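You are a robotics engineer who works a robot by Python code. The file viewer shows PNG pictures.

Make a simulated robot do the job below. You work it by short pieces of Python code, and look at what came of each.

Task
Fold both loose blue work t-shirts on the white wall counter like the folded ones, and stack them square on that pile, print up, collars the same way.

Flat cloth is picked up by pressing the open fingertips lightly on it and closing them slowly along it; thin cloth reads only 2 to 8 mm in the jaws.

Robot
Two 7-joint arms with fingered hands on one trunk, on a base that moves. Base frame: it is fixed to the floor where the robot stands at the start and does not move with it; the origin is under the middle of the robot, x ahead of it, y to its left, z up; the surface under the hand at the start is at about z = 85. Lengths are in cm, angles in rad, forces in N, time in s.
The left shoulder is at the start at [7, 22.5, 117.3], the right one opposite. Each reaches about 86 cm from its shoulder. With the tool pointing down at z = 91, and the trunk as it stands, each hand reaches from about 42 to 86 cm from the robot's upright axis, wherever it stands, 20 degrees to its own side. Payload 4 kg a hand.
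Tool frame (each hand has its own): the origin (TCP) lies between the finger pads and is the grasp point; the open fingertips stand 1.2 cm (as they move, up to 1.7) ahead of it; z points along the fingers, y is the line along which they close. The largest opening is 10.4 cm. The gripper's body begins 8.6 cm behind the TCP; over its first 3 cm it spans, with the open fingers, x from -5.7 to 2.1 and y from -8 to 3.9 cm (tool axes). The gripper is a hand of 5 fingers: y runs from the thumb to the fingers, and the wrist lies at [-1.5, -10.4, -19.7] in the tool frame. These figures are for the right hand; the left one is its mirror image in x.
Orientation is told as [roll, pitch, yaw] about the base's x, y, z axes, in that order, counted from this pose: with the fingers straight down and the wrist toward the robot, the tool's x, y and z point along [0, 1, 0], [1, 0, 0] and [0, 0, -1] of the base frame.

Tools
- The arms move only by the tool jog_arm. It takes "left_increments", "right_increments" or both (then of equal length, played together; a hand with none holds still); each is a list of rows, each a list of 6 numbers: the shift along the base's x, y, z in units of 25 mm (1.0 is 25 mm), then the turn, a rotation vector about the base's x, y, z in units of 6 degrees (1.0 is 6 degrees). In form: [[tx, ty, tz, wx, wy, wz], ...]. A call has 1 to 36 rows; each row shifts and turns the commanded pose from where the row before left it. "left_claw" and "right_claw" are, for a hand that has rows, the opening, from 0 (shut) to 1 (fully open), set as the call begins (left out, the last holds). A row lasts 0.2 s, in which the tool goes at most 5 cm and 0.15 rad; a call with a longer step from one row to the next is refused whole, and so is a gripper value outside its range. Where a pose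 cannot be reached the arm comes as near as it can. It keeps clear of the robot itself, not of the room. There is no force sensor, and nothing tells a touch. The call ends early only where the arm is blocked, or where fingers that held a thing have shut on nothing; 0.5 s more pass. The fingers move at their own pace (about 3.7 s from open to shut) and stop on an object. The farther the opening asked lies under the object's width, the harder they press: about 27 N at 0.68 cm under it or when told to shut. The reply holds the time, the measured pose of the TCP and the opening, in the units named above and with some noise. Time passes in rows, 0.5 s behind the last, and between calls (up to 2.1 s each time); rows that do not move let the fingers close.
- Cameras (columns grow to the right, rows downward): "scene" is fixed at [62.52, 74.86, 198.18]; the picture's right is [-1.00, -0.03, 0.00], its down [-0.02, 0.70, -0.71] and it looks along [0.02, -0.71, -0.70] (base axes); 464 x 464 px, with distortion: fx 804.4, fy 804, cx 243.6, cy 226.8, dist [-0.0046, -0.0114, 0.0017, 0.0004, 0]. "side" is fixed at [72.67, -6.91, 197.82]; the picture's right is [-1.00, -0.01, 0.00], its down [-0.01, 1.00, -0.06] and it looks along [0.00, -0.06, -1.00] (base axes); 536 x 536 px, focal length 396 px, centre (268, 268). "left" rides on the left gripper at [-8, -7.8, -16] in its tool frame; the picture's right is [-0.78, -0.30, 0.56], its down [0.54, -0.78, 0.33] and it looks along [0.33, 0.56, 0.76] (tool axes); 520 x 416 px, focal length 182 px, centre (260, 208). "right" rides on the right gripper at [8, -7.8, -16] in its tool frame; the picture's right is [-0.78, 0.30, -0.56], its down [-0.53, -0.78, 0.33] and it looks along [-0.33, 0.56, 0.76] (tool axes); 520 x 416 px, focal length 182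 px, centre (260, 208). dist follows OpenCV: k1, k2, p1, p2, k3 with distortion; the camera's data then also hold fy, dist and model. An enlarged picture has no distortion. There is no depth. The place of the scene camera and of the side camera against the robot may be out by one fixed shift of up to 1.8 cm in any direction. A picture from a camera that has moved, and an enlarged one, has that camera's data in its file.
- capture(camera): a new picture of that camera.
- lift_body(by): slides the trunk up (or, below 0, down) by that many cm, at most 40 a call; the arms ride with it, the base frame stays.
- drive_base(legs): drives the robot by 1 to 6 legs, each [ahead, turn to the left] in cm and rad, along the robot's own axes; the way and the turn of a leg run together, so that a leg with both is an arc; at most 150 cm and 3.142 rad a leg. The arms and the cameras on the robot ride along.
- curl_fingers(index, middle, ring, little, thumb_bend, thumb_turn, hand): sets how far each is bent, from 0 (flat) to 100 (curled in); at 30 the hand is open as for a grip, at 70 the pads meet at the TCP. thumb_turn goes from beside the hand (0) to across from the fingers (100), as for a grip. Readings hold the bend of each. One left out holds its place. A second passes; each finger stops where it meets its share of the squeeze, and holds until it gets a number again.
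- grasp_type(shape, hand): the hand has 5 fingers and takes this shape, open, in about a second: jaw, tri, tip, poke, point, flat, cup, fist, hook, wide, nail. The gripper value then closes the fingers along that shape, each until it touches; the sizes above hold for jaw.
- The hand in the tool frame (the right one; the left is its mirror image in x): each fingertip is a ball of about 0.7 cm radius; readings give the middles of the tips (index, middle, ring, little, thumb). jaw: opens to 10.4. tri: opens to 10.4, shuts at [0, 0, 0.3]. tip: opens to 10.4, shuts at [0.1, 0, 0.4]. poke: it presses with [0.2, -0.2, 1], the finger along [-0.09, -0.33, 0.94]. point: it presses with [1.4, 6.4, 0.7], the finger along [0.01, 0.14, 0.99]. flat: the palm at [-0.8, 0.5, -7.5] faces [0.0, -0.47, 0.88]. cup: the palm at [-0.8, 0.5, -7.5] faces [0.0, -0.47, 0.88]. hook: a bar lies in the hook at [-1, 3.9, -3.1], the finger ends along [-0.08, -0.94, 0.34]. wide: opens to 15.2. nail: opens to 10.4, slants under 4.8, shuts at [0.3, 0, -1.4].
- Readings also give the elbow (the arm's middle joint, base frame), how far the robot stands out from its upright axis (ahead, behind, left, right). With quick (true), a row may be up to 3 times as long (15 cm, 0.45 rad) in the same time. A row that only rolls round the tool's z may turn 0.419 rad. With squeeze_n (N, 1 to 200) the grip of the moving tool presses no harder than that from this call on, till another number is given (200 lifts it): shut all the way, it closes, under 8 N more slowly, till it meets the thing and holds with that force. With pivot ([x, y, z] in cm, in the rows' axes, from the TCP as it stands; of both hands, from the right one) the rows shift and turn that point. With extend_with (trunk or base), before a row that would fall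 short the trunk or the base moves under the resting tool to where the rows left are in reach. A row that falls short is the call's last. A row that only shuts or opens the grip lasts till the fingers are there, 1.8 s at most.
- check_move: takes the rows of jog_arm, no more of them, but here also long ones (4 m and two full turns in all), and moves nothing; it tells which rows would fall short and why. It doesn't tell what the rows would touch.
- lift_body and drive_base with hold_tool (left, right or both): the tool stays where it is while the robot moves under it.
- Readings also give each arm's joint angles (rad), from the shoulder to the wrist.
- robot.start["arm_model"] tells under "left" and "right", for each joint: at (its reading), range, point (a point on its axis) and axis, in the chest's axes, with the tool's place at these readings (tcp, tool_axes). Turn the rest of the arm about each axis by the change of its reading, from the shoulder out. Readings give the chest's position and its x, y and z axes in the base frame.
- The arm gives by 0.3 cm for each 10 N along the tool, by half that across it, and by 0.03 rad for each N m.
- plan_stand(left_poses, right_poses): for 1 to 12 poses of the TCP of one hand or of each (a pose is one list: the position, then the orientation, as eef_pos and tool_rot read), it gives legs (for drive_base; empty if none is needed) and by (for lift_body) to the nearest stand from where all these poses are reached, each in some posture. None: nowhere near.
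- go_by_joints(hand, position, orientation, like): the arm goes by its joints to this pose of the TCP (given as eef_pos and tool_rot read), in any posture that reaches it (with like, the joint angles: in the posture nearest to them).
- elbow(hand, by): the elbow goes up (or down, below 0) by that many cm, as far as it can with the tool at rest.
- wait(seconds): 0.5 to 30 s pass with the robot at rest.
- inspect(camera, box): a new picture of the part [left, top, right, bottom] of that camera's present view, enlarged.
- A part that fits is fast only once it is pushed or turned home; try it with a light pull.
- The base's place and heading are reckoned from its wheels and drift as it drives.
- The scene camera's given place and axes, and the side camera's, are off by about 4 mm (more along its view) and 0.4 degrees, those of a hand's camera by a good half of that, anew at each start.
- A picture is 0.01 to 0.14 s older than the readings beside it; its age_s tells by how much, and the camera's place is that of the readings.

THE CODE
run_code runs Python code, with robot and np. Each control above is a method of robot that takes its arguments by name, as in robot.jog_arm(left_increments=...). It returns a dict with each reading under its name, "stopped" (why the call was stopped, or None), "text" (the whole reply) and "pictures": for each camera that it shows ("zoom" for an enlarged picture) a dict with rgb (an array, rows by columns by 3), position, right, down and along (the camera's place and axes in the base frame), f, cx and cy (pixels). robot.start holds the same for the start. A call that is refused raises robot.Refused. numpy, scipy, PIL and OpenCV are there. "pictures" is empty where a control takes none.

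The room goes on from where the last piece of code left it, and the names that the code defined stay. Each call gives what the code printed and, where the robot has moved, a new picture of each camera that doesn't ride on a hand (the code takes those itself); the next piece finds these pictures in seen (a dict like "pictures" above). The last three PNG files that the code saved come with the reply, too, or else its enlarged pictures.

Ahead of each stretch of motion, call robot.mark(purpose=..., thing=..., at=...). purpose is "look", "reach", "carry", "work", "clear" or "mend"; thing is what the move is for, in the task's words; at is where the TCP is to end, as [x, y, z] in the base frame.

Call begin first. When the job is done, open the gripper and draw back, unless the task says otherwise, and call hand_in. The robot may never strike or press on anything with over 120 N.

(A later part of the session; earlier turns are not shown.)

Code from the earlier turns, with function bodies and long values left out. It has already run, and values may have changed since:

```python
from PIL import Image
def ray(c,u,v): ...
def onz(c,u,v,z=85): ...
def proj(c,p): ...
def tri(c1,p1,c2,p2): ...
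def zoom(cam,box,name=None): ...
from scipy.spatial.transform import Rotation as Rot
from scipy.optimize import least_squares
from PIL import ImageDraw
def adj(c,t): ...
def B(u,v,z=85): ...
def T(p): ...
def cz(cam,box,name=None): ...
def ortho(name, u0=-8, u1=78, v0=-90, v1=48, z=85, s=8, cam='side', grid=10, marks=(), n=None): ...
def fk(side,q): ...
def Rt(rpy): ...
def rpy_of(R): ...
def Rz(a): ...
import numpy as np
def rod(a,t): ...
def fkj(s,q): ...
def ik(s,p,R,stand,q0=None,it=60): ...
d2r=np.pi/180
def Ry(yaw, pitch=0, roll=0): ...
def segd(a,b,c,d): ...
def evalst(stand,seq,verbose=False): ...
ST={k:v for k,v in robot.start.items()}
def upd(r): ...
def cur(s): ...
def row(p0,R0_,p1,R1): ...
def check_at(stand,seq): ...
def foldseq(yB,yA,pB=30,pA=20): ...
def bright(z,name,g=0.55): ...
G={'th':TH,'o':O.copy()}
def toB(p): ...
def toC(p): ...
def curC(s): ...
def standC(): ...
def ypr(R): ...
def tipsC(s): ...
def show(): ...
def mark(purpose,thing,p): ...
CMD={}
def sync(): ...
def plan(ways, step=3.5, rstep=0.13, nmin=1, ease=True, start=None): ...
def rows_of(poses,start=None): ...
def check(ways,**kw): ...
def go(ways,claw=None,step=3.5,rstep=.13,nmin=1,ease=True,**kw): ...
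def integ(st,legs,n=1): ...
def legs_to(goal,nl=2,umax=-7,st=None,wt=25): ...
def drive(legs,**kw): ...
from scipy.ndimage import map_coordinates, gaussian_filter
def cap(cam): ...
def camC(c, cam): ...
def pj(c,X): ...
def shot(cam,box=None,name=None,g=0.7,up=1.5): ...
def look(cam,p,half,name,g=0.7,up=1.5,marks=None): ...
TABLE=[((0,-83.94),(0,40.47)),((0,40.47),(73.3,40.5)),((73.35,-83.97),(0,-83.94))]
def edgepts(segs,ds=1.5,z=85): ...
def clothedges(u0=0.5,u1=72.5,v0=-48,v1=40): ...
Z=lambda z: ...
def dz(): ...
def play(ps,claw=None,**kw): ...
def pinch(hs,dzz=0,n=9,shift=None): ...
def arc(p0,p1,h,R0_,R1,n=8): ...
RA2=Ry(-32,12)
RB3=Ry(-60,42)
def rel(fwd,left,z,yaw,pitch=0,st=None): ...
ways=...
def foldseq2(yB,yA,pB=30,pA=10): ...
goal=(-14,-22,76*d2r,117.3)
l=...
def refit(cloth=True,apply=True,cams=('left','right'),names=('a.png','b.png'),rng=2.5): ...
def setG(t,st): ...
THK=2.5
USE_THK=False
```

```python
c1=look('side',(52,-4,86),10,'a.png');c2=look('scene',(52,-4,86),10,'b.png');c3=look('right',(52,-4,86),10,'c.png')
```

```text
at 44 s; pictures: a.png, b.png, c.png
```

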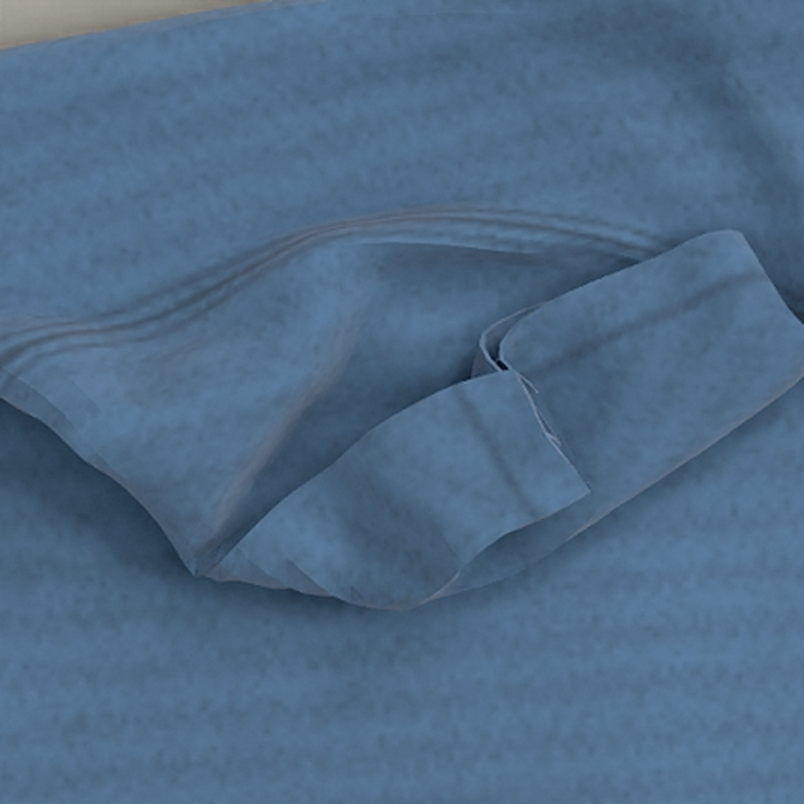

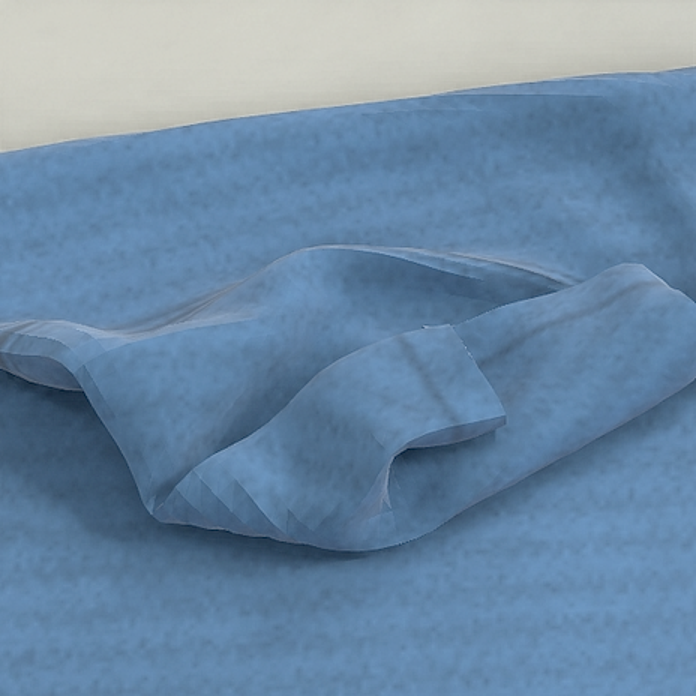

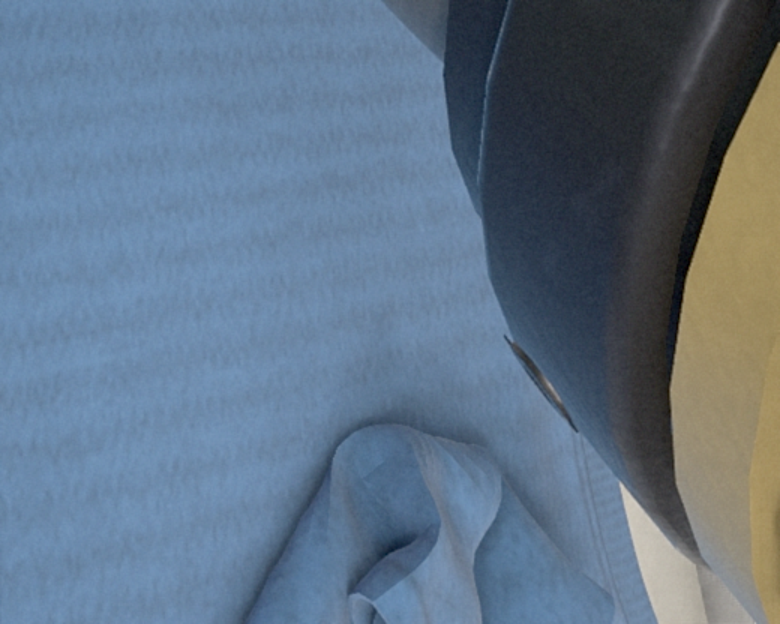

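```python
def t2(ca,a,cb,b,up=1.5): 
    p,e=tri(ca,(a[0]/up,a[1]/up),cb,(b[0]/up,b[1]/up));return np.round(p,1),round(e,2)
print('tip',t2(c1,(590,492),c2,(505,417)))
print('tip inner',t2(c1,(518,371),c2,(449,325)))
print('crease',t2(c1,(197,574),c2,(155,518)))
print('lower corner',t2(c1,(738,232),c2,(641,265)))
print('ridge',t2(c1,(345,232),c2,(310,248)))
print('curl top',t2(c1,(460,572),c2,(394,456)))
def handpts(s,w=0):
    # rough hull of the hand in the tool frame: centre, radius
    y=.75+w/2
    P_=[(.6,y,.4,.7),(-1.1,y,.4,.7),(-2.75,y,0,.7),(-4.25,y+.2,-1.2,.7),(0,-y,.3,.7),(-4.6,y*.5+3,-5,1),(1,y*.5+3,-4,1),(-4.5,2.5,-9,1.3),(1,2.5,-9,1.3),(0,-y*.6-2.3,-3.5,1.1),(0,-5,-7,1.8),(-1.5,-5,-11,3.3),(-1.5,-7.3,-15.5,4.3),(-1.5,-10.4,-19.7,5.2),(8,-7.8,-16,2.3)]
    P_=np.array(P_,float)
    if s=='left':P_[:,0]*=-1
    return P_
def lowest(s,R,w=0):
    P_=handpts(s,w);z=(P_[:,:3]@R.T)[:,2]-P_[:,3];return round(z.min(),2),int(z.argmin())
def Ru(a): return Rot.from_euler('x',a,degrees=True).as_matrix()
for yaw in(20,35,60,90):
    print(yaw,[(a,lowest('right',Ru(a)@Ry(yaw)),lowest('right',Ru(a)@Ry(yaw),3.5)) for a in(-45,-30,30,45,60)])
```

```text
tip (array([47.4, -1.6, 88.1]), np.float64(0.01))
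tip inner (array([49. , -4.7, 88.2]), np.float64(0.13))
crease (array([57.4, -0.3, 86.2]), np.float64(0.01))
lower corner (array([43.4, -7.5, 86.5]), np.float64(0.29))
ridge (array([53.1, -8.4, 87.2]), np.float64(0.29))
curl top (array([50.5, -0. , 88.9]), np.float64(0.22))
20 [(-45, (np.float64(-1.56), 0), (np.float64(-1.99), 0)), (-30, (np.float64(-1.46), 0), (np.float64(-1.76), 0)), (30, (np.float64(-1.86), 2), (np.float64(-1.56), 2)), (45, (np.float64(-2.45), 3), (np.float64(-2.02), 3)), (60, (np.float64(-3.28), 3), (np.float64(-2.76), 3))]
35 [(-45, (np.float64(-1.63), 0), (np.float64(-2.34), 0)), (-30, (np.float64(-1.51), 0), (np.float64(-2.01), 0)), (30, (np.float64(-1.61), 2), (np.float64(-1.68), 4)), (45, (np.float64(-1.99), 2), (np.float64(-1.93), 4)), (60, (np.float64(-2.64), 3), (np.float64(-2.09), 4))]
60 [(-45, (np.float64(-1.65), 0), (np.float64(-2.73), 0)), (-30, (np.float64(-1.52), 0), (np.float64(-2.28), 0)), (30, (np.float64(-1.28), 4), (np.float64(-2.04), 4)), (45, (np.float64(-1.37), 4), (np.float64(-2.44), 4)), (60, (np.float64(-3.8), 13), (np.float64(-3.8), 13))]
90 [(-45, (np.float64(-1.51), 0), (np.float64(-2.75), 0)), (-30, (np.float64(-1.42), 0), (np.float64(-2.3), 0)), (30, (np.float64(-1.33), 4), (np.float64(-2.21), 4)), (45, (np.float64(-1.44), 4), (np.float64(-2.68), 4)), (60, (np.float64(-4.36), 13), (np.float64(-4.36), 13))]
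at 44 s; pictures: none, as the robot has not moved
```

```python
R1=Ru(20)@Ry(75);R2=Ru(-30)@Ry(70)
ways={'right':[((38,2,98),Ru(10)@Ry(72)),((47.6,-3.6,91.5),R1),((48.3,-2.4,88.0),R1)]}
w2={'right':ways['right']+[((49.5,0,90.5),Ru(5)@Ry(74)),((52,4,90),Ru(-18)@Ry(72)),((53,6,87.6),R2)]}
print(check(w2))
mark('mend','curled sleeve tip of the flat t-shirt',(48.3,-2.4,88))
go(ways,claw={'right':3.4});show()
look('right',CMD['right'][0],8,'a.png');look('scene',CMD['right'][0],10,'b.png');
```

```text
right hand would fall short: row 23 (row 23: joint 2, 5 at its end (1 is at the shoulder); short by 1.0 cm and 0.052 rad; another posture of the arm reaches the last pose; with extend_with the robot looks for a place from which the rows are in reach)
t 48.1 stopped None stand [-12.94 -22.93  77.81 117.33]
  left [-21.66  29.63 104.04] [57.24  0.11  0.11] w 4.36 q [-0.454, 2.519, 0.358, 2.143, 1.585, -0.408, 0.92]
  right [48.29 -2.33 87.92] [74.03 19.08  5.5 ] w 3.52 q [0.522, 2.039, -1.522, 1.939, -1.822, -0.431, -2.759]
at 48 s; pictures: scene, side, a.png, b.png
```

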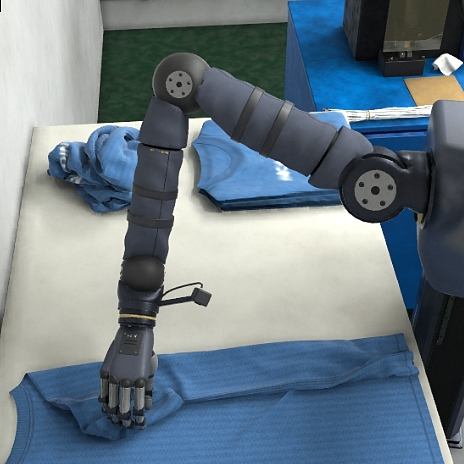

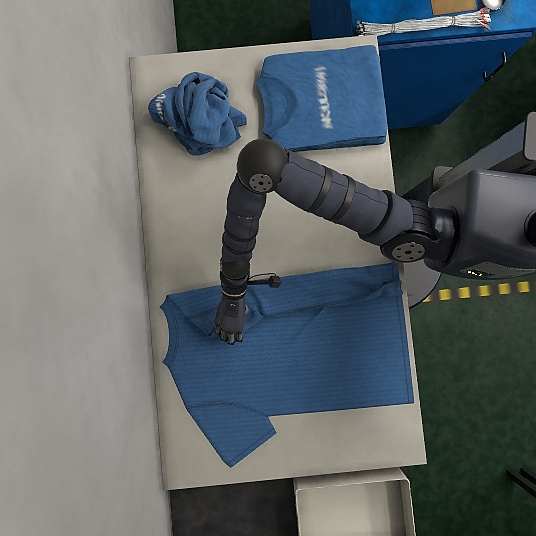

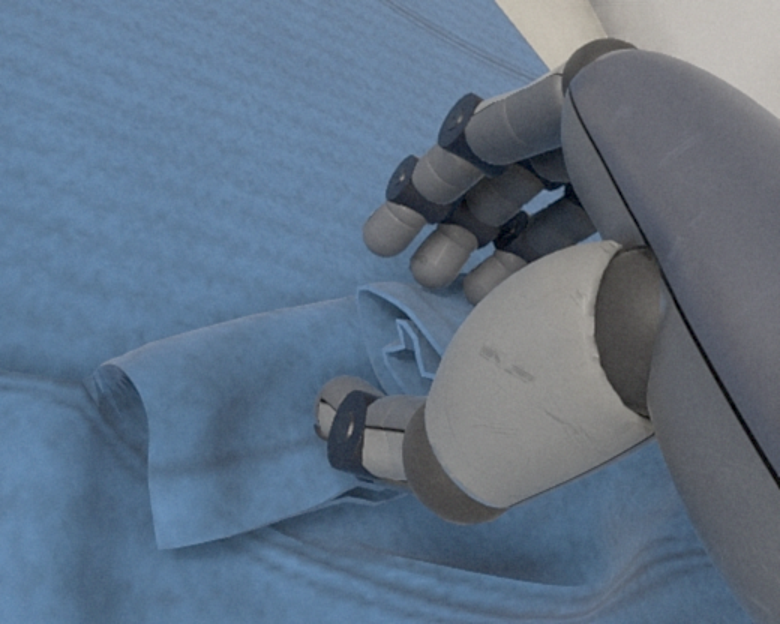

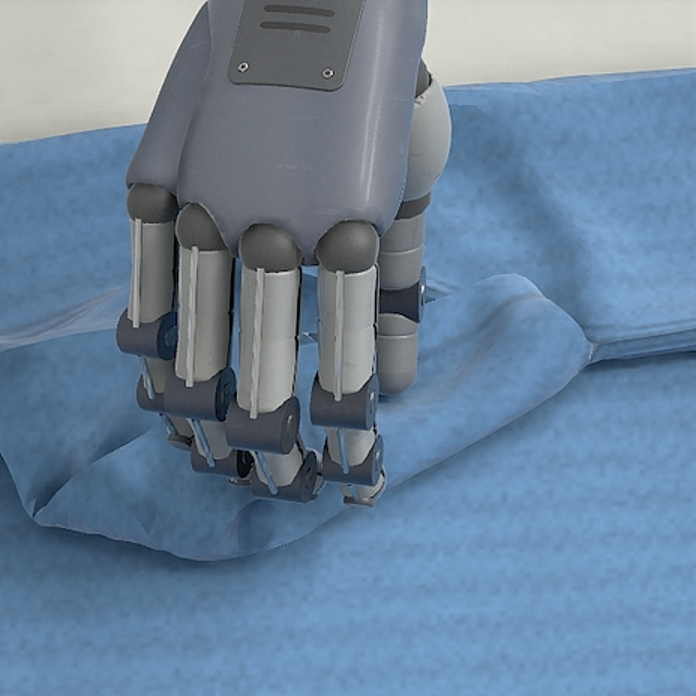

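```python
pinch(['right'],0,7,shift={'right':(1.0,0,0)})
look('right',CMD['right'][0],8,'a.png')
R2=Ru(-22)@Ry(55)
ways={'right':[((50.3,0,90.3),Ru(5)@Ry(70)),((52.3,3.8,90),Ru(-12)@Ry(60)),((53.2,5.6,87.6),R2)]}
c=check(ways);print(c)
if 'every' in c:
    mark('mend','curled sleeve tip of the flat t-shirt',(53.2,5.6,87.6))
    go(ways,step=1.6);show()
look('right',CMD['right'][0]+[0,-3,0],12,'b.png');look('scene',(52,-2,86),16,'c.png');
```

```text
right hand would fall short: row 7, 8 (row 7: joint 2 at its end (1 is at the shoulder); short by 0.5 cm and 0.035 rad; another posture of the arm reaches the last pose; with extend_with the robot looks for a place from which the rows are in reach)
at 51 s; pictures: scene, side, a.png, b.png, c.png
```

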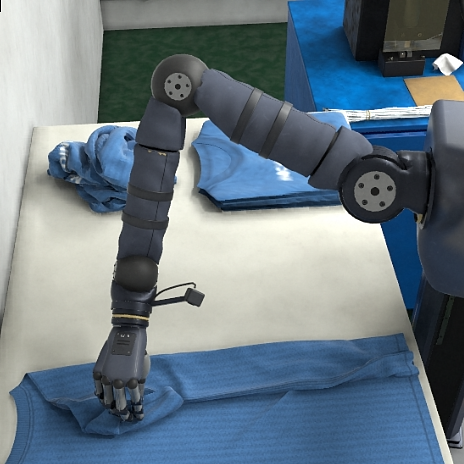

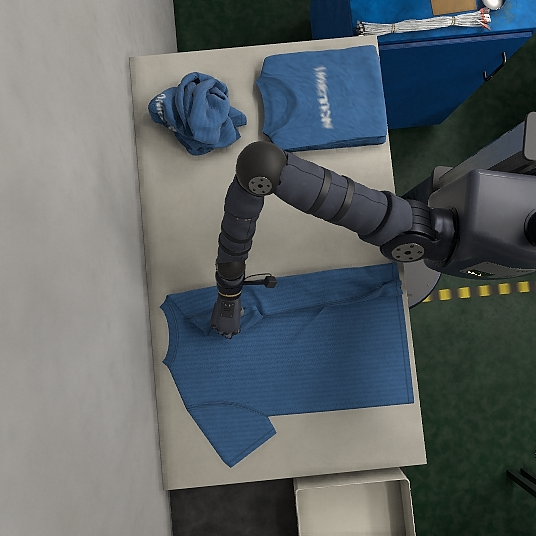

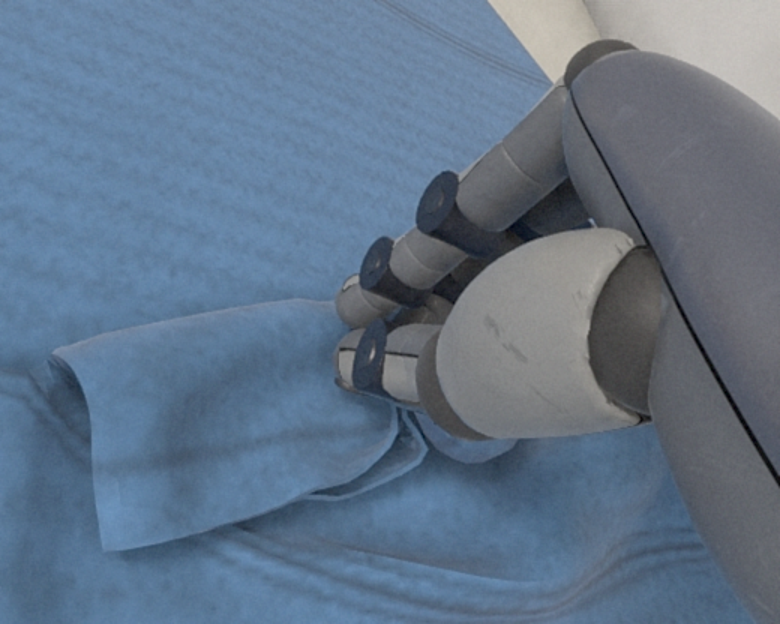

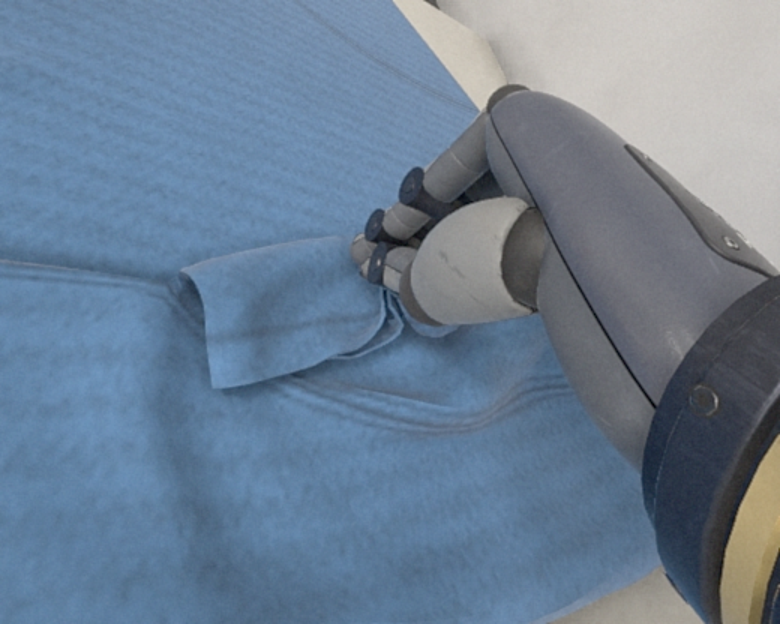

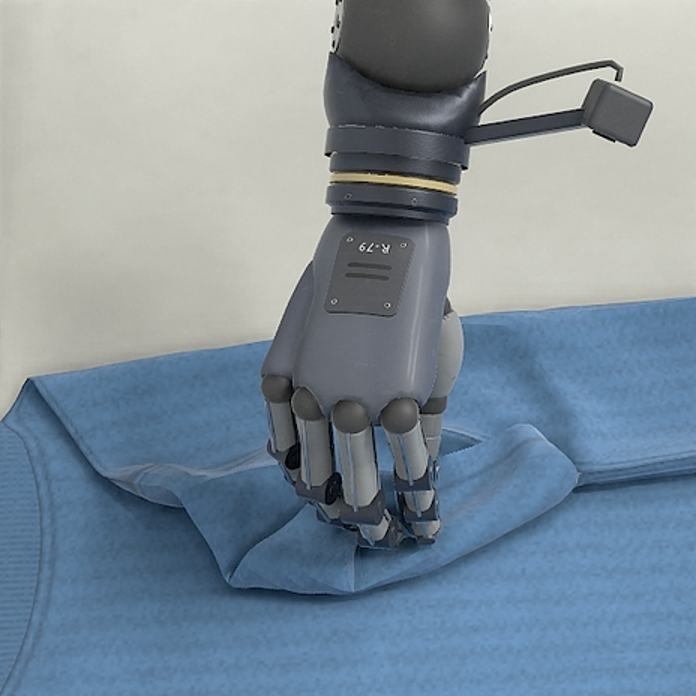

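```python
show();print(ST['right_elbow'],toC(ST['right_elbow']))
opts={}
for nm,(a,b,c_) in dict(A=(Ru(12)@Ry(72),Ru(2)@Ry(68),Ru(-8)@Ry(65)),B=(Ru(12)@Ry(65),Ru(2)@Ry(50),Ru(-8)@Ry(38)),C=(Ru(10)@Ry(78),Ru(-5)@Ry(80),Ru(-20)@Ry(82))).items():
    ways={'right':[((50.3,0,90.3),a),((52.3,3.8,90),b),((53.2,5.6,87.6),c_)]};opts[nm]=ways
    w2={'right':ways['right']+[((53.2,8,92),c_),((52,28,92),Ry(38)),((52.5,33.5,86.3),Ry(38))]}
    print(nm,check(ways),'|',check(w2))
```

```text
t 50.1 stopped None stand [-12.94 -22.93  77.81 117.33]
  left [-21.64  29.6  104.05] [57.24  0.11  0.11] w 4.36 q [-0.454, 2.52, 0.358, 2.143, 1.585, -0.408, 0.92]
  right [49.41 -2.39 87.93] [73.91 19.08  5.5 ] w 0.0 q [0.494, 2.032, -1.501, 1.899, -1.868, -0.449, -2.697]
[74.9, -28.4, 128.7] [ 38.77 -33.57 128.7 ]
A every row is in reach | right hand would fall short: row 9, 10, 11, 12, 13 (row 9: joint 2, 5 at its end (1 is at the shoulder); short by 0.5 cm and 0.017 rad; another posture of the arm reaches the last pose; with extend_with the robot looks for a place from which the rows are in reach)
B every row is in reach | every row is in reach
C every row is in reach | right hand would fall short: row 11, 12, 13, 14, 15 (row 11: joint 2, 5 at its end (1 is at the shoulder); short by 1.3 cm and 0.052 rad; another posture of the arm reaches the last pose; with extend_with the robot looks for a place from which the rows are in reach)
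at 51 s; pictures: scene, side
```

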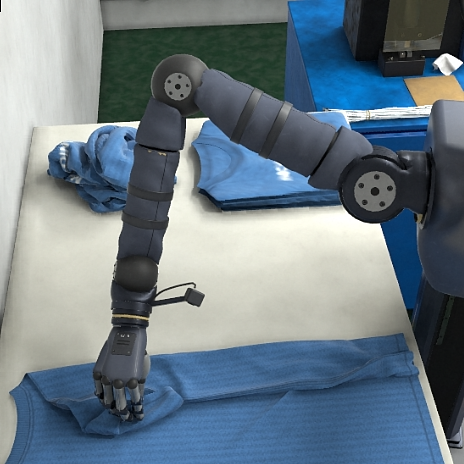

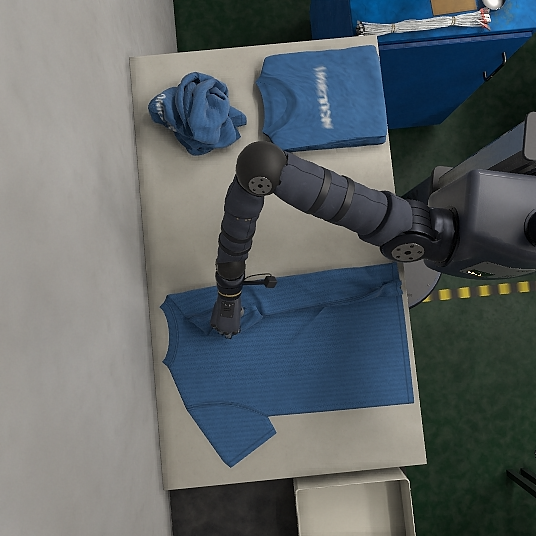

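```python
mark('mend','curled sleeve tip of the flat t-shirt',(53.2,5.6,87.6))
go(opts['B'],step=1.6);show()
look('right',CMD['right'][0]+[0,-3,0],12,'b.png');look('scene',(52,-2,86),16,'c.png');ortho('a.png',30,76,-22,24,s=18,grid=5);
```

```text
t 54.1 stopped None stand [-12.94 -22.93  77.81 117.41]
  left [-21.64  29.58 104.07] [57.24  0.23  0.11] w 4.36 q [-0.456, 2.52, 0.356, 2.145, 1.58, -0.405, 0.925]
  right [53.34  5.64 87.55] [37.93 -4.93 -6.19] w 0.0 q [0.675, 1.655, -1.026, 1.798, -2.168, 0.981, -2.051]
at 55 s; pictures: scene, side, b.png, c.png, a.png
```

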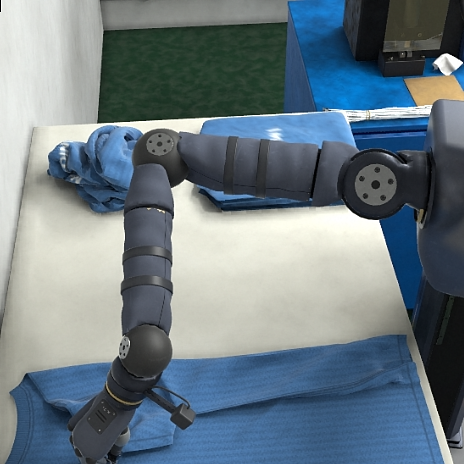

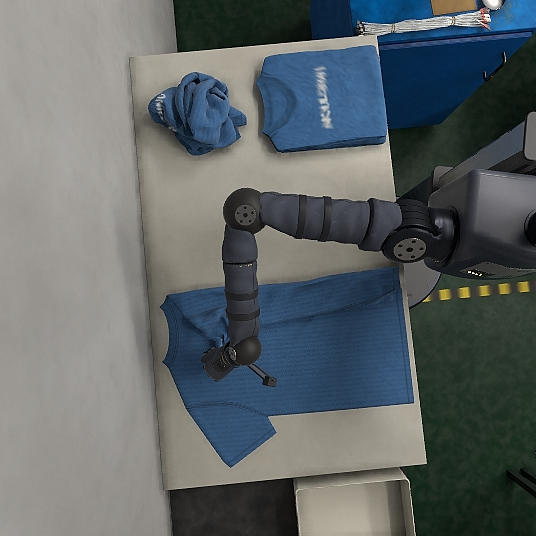

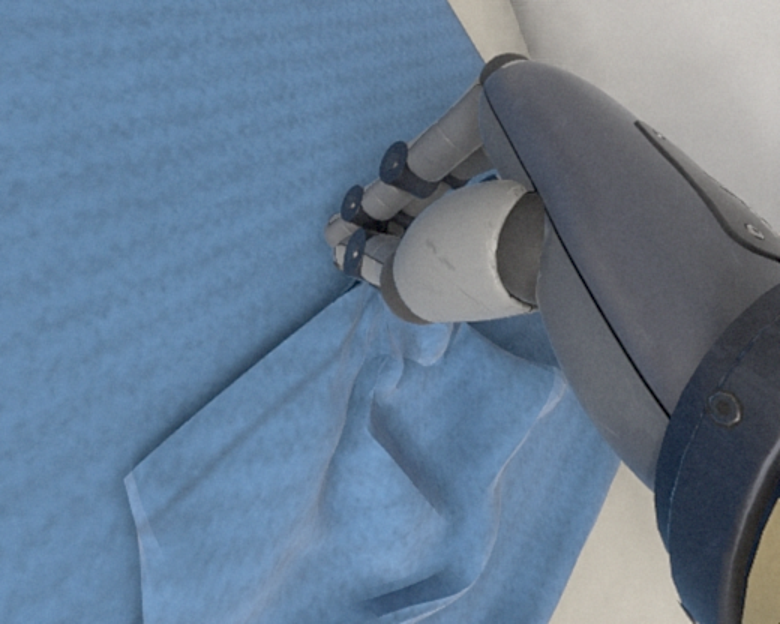

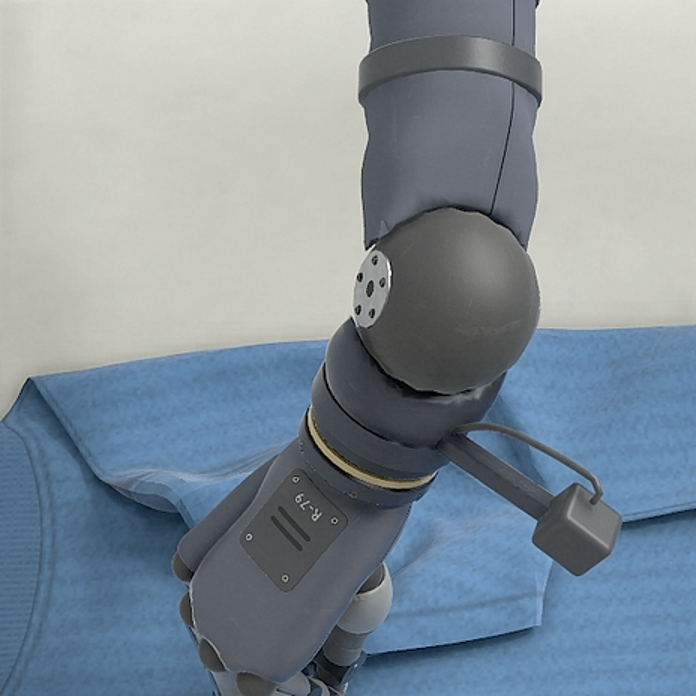

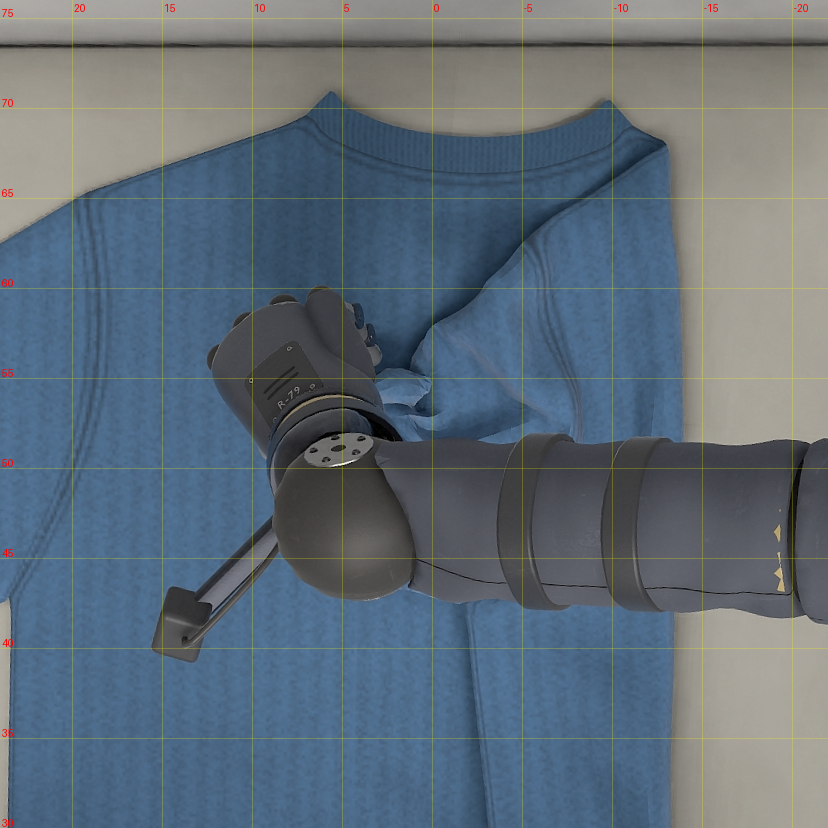

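```python
Rc=CMD['right'][1]
mark('clear','right sleeve of the flat t-shirt',(53.2,6,91))
go({'right':[((53.2,5.4,87.7),Rc),((53.2,5.8,88.6),Rc)]},claw={'right':3.6},nmin=6,ease=False)
# left sleeve: tip (54.2,36.3), cuff direction toward (40.8,28)
RB=Ry(38);pB=np.array([51.6,32.9,0])
ways={'right':[((53.2,8,92),Rc),((52,26,92.5),RB),(pB+Z(88.5),RB)]}
print(check(ways))
mark('reach','left sleeve of the flat t-shirt',pB+Z(86.2))
go(ways);show()
RA=Ry(45);pA=np.array([4.2,21.6,0])
e,q,_,_=ik('left',pA+Z(93),RA,standC(),[1.06,.3,-1.3,1.85,1.0,-1.4,.8]);print(e,q)
e,q,_,_=ik('left',pA+Z(93),RA,standC(),robot.start['left_joint angles']);print(e,q)
ortho('a.png',-6,76,-22,44,s=11,grid=5);look('scene',(52,-2,86),16,'c.png');look('right',pB+Z(85),10,'b.png',marks=tipsC('right')*[1,1,0]+Z(85.3));
```

```text
every row is in reach
t 58.6 stopped None stand [-12.94 -22.93  77.81 117.41]
  left [-21.63  29.6  104.06] [57.24  0.23  0.11] w 4.36 q [-0.456, 2.52, 0.356, 2.145, 1.58, -0.405, 0.925]
  right [51.73 33.   88.5 ] [37.93 -0.11  0.  ] w 3.54 q [1.091, 0.81, -0.909, 0.97, -2.463, 1.155, -2.321]
0.03242349783578806 [ 1.18  0.28 -1.32  1.93  0.73 -1.45  0.95]
0.0022228766258684967 [ 1.24  0.29 -1.38  1.93  0.76 -1.41  1.  ]
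at 59 s; pictures: scene, side, a.png, c.png, b.png
```

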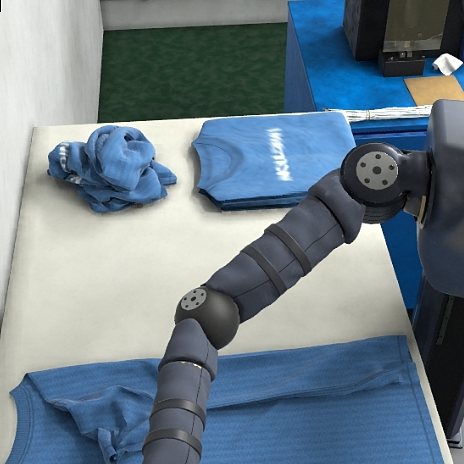

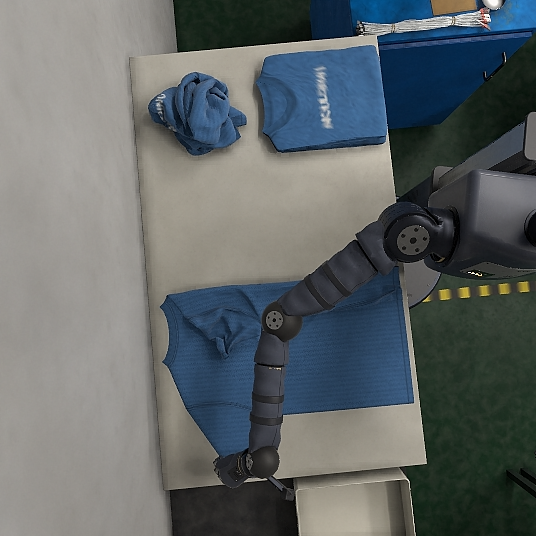

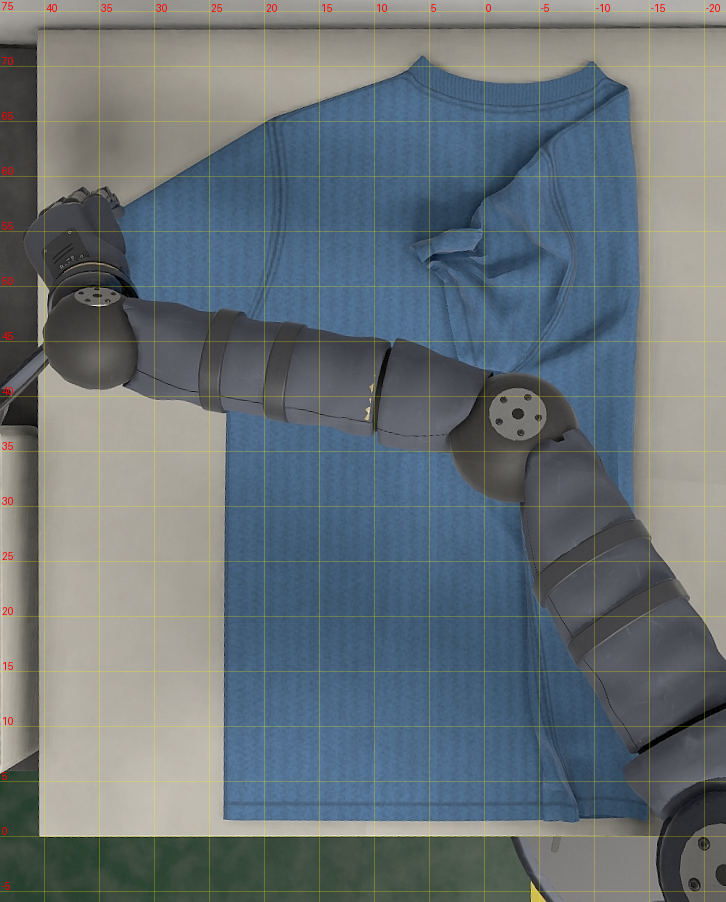

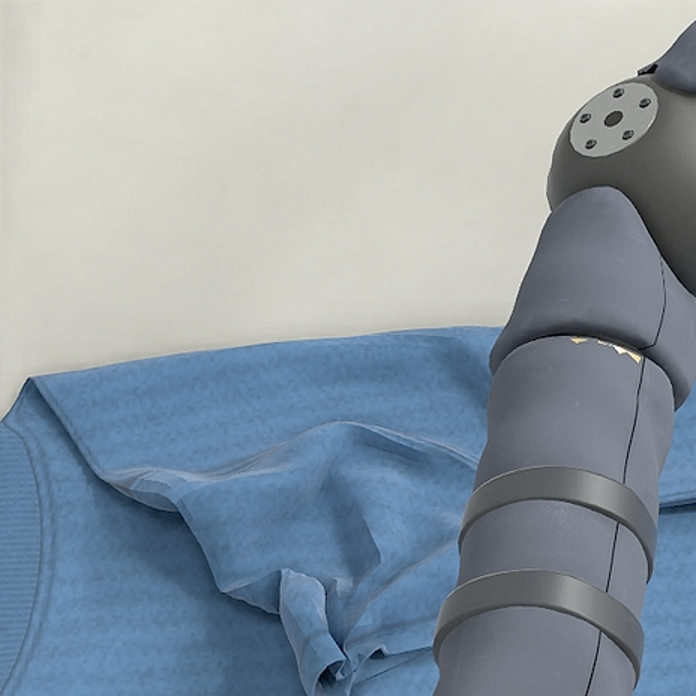

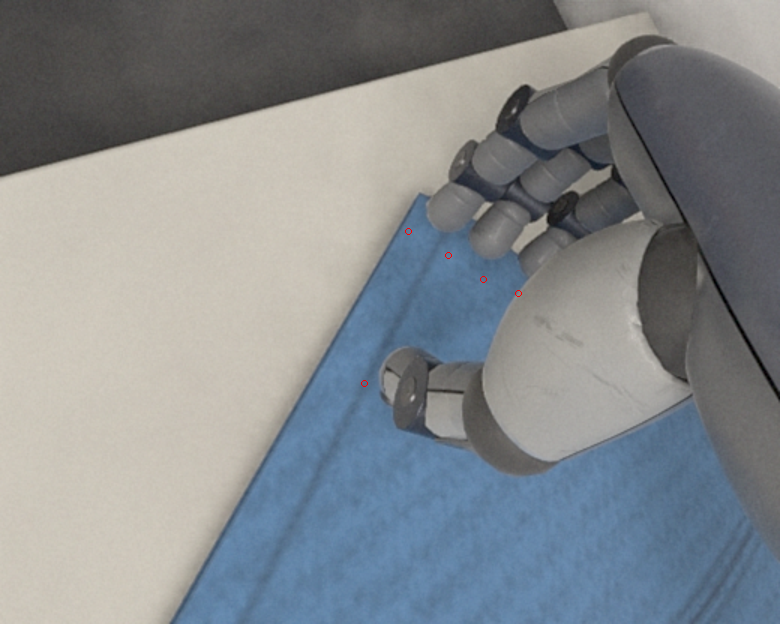

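```python
def goj(s,p,R,like):
    r=upd(robot.go_by_joints(hand=s,position=[float(x) for x in toB(p)],orientation=[float(x) for x in rpy_of(Rz(G['th'])@R)],like=[float(x) for x in like]))
    CMD[s]=curC(s)
    if r['stopped']:print('STOPPED',r['stopped'])
    return r
RA=Ry(42);pA=np.array([4.0,21.5,0])
mark('reach','left hem corner of the flat t-shirt',pA+Z(86.2))
r=goj('left',pA+Z(96),RA,[1.2,.28,-1.35,1.93,.75,-1.43,.97]);show()
look('left',pA+Z(85),10,'b.png',marks=tipsC('left')*[1,1,0]+Z(85.3));
```

```text
t 63.4 stopped None stand [-12.94 -22.93  77.81 117.27]
  left [ 4.   21.52 95.99] [41.88 -0.29  0.  ] w 4.36 q [1.237, 0.283, -1.272, 1.927, 0.826, -1.463, 0.888]
  right [51.69 32.99 88.45] [37.93 -0.    0.  ] w 3.54 q [1.091, 0.812, -0.909, 0.976, -2.463, 1.159, -2.318]
at 63 s; pictures: scene, side, b.png
```

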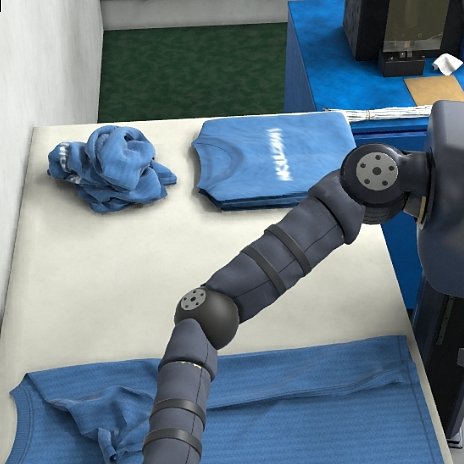

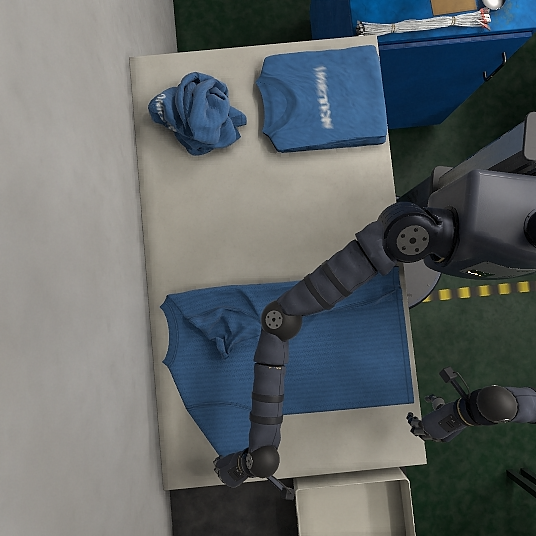

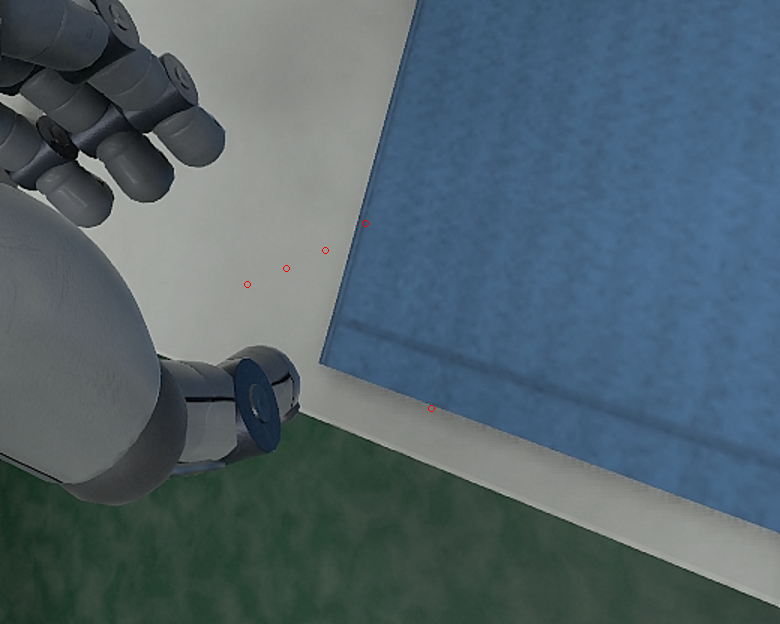

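```python
c=look('left',pA+Z(85),10,None);print('corner by left cam',onz(c,320/1.5,363/1.5,85.2))
pA=np.array([4.3,21.2,0]);pB=np.array([52.2,33.1,0])
go({'left':[(pA+Z(88),RA),(pA+Z(86.1),RA)],'right':[(pB+Z(87.8),RB),(pB+Z(86.1),RB)]},claw={'left':3.5},step=1.6);dz()
pinch(['left','right'],0,8,shift={'left':(-.3,-.5,0),'right':(-.3,-.5,0)});dz()
ortho('a.png',-6,76,-22,44,s=11,grid=5);look('left',pA+Z(85),10,'b.png');look('right',pB+Z(85),10,'c.png');
```

```text
corner by left cam [ 1.85 23.37 85.2 ]
   left meas-cmd [-0.02 -0.03  0.23] z 86.33 w 3.48 tips z [ 0.41  0.44  0.02 -1.21  0.28]
   right meas-cmd [0.13 0.02 0.26] z 86.36 w 3.56 tips z [ 0.51  0.44  0.01 -1.15  0.24]
   left meas-cmd [0.08 0.05 0.22] z 86.32 w 0.0 tips z [ 0.4   0.36 -0.05 -1.33  0.23]
   right meas-cmd [0.08 0.07 0.3 ] z 86.4 w 0.0 tips z [ 0.49  0.41 -0.02 -1.32  0.35]
at 69 s; pictures: scene, side, a.png, b.png, c.png
```

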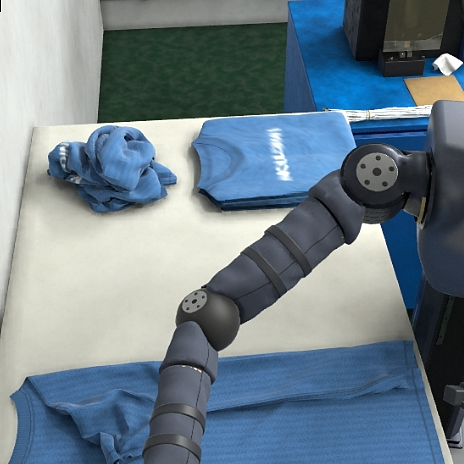

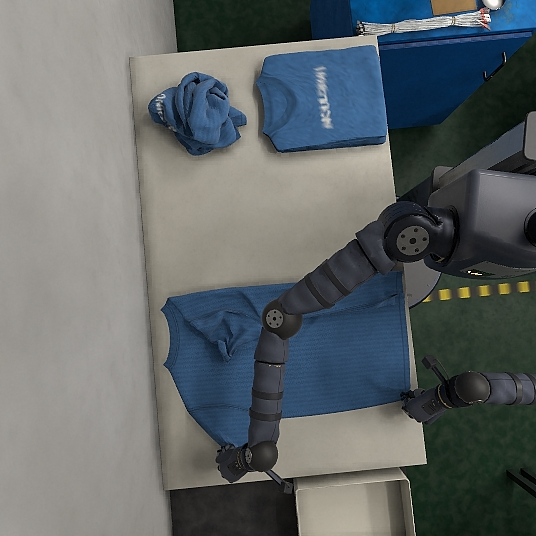

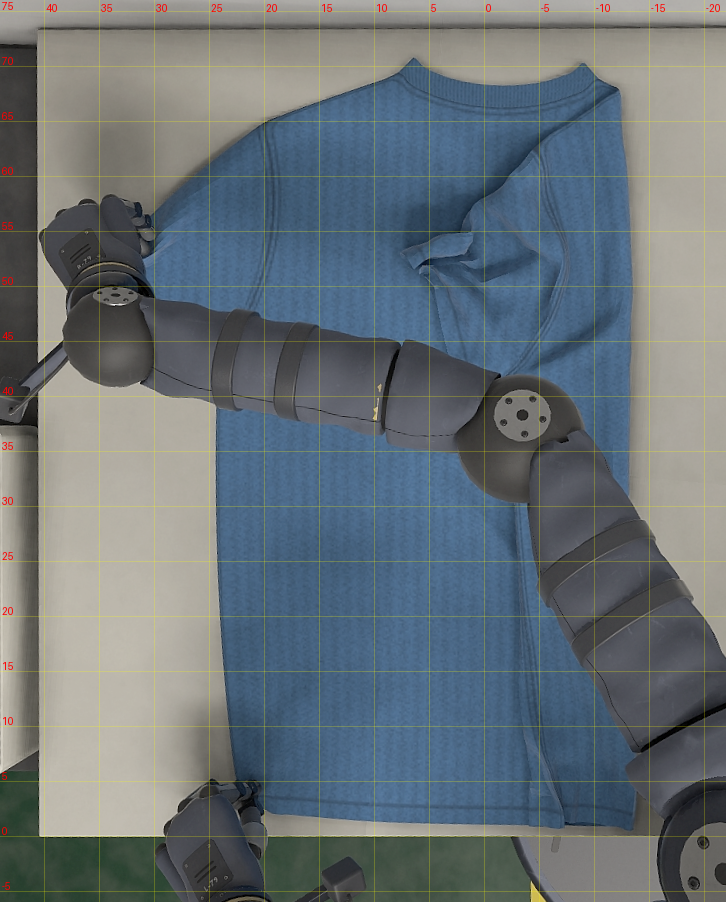

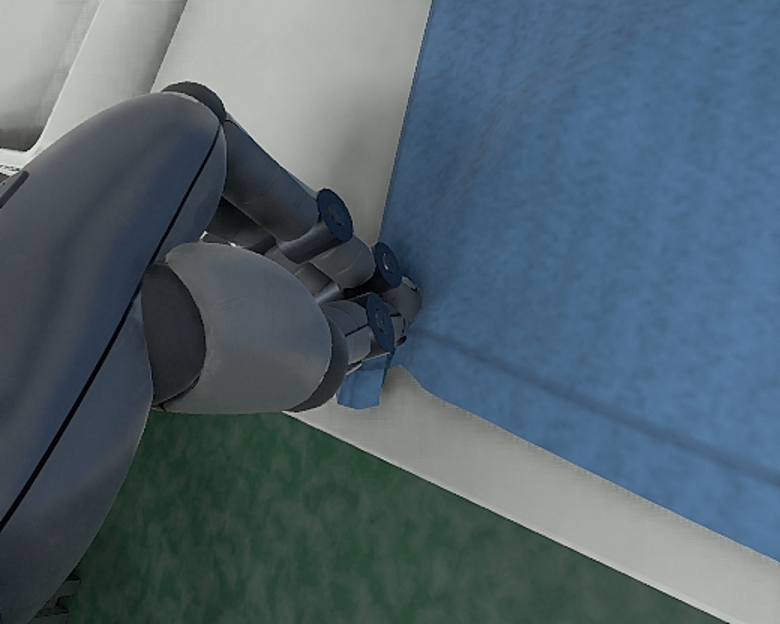

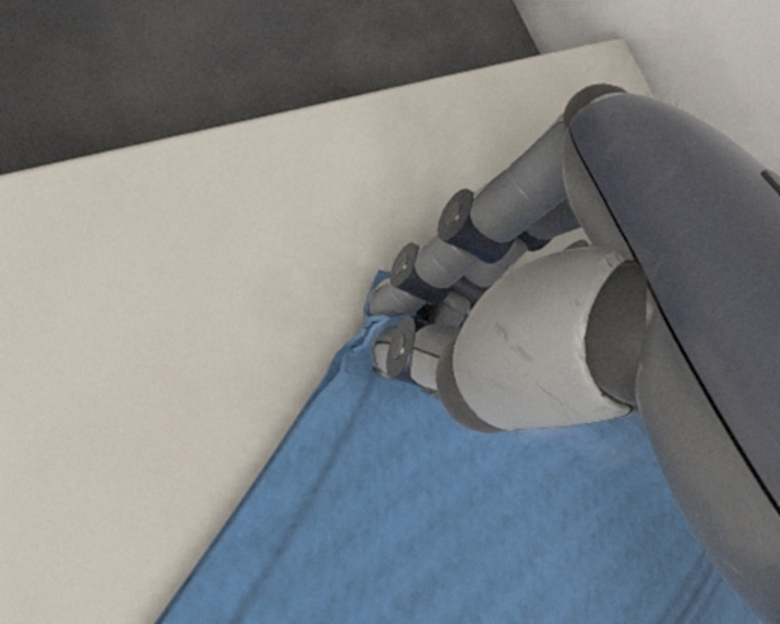

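```python
RB2=Ru(42)@Ry(40);RA2=Ru(12)@Ry(38)
ways={'right':arc(CMD['right'][0],(52.6,0.8,89.3),9.0,RB,RB2),'left':arc(CMD['left'][0],(4.8,7.8,87.4),4.0,RA,RA2)}
c=check(ways);print(c,lowest('right',RB2),lowest('left',RA2))
if 'every' in c:
    mark('work','left side of the flat t-shirt (fold)',(52.6,.8,89.3))
    go(ways,step=2.2);show()
    ortho('a.png',-6,76,-22,44,s=11,grid=5);look('right',CMD['right'][0]+[0,6,-2],16,'b.png');look('left',CMD['left'][0]+[5,3,-2],14,'c.png');
```

```text
every row is in reach (np.float64(-1.79), 2) (np.float64(-1.09), 0)
t 73.7 stopped None stand [-12.94 -22.93  77.81 117.36]
  left [ 4.85  7.72 87.42] [37.3   7.68  9.4 ] w 0.0 q [1.047, 0.112, -1.648, 2.185, 0.267, -1.67, 1.175]
  right [52.75  0.88 89.27] [32.03 25.61 34.78] w 0.0 q [1.99, 2.281, -2.306, 1.915, -2.88, 0.101, -1.635]
at 75 s; pictures: scene, side, a.png, b.png, c.png
```

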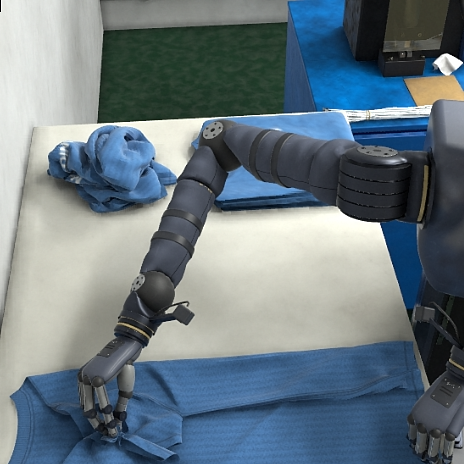

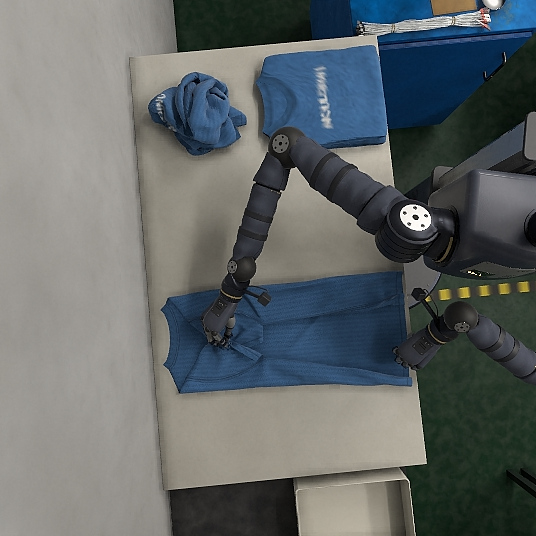

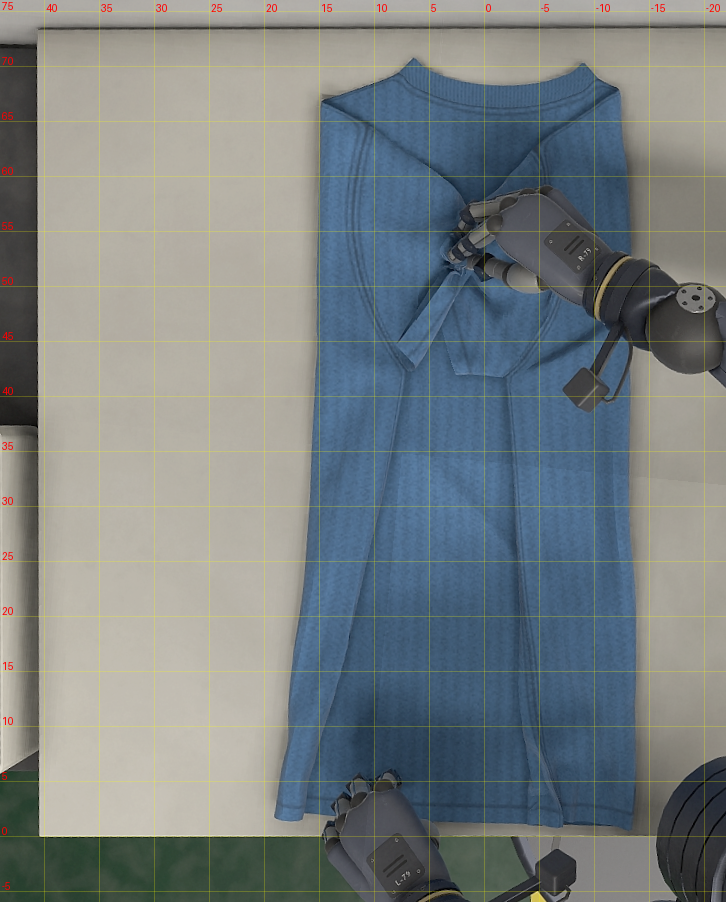

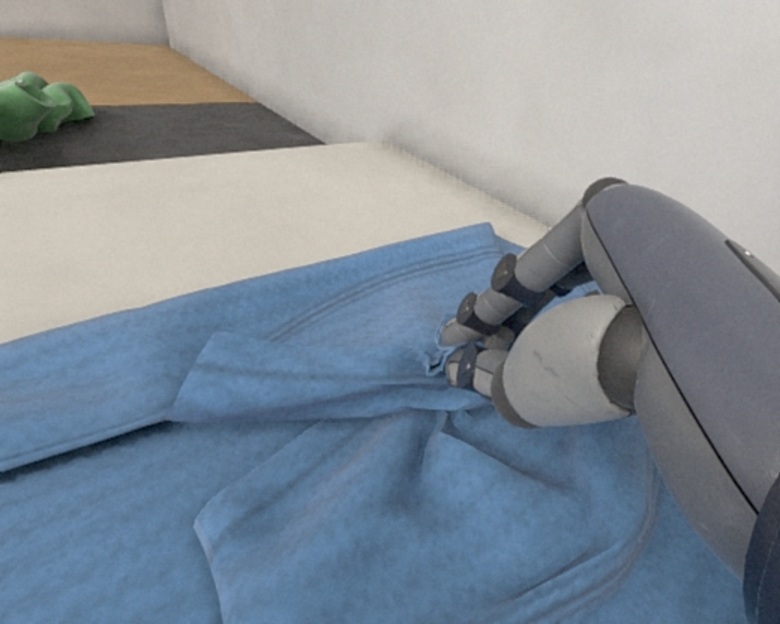

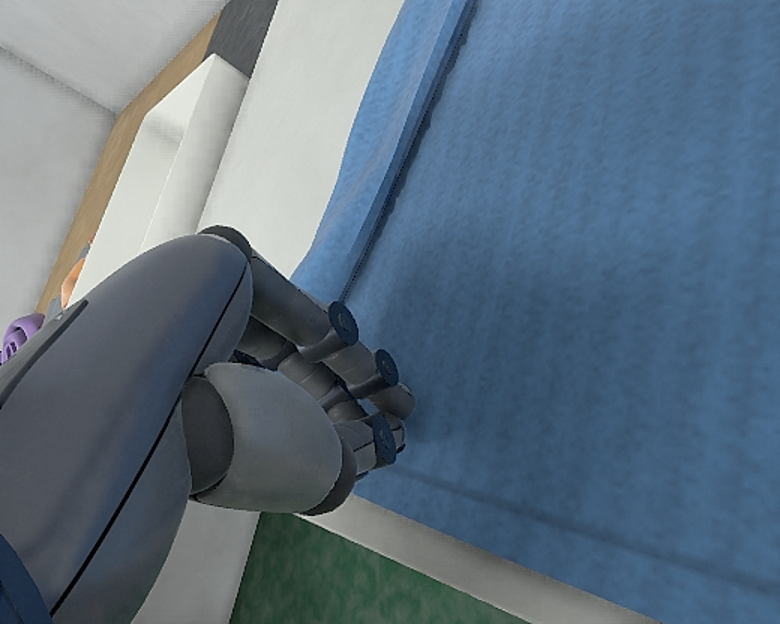

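```python
c1=look('side',(7,17,86),10,'a.png');c2=shot('left',None,'b.png');c3=look('right',(6,17,86),10,'c.png')
```

```text
at 75 s; pictures: a.png, b.png, c.png
```

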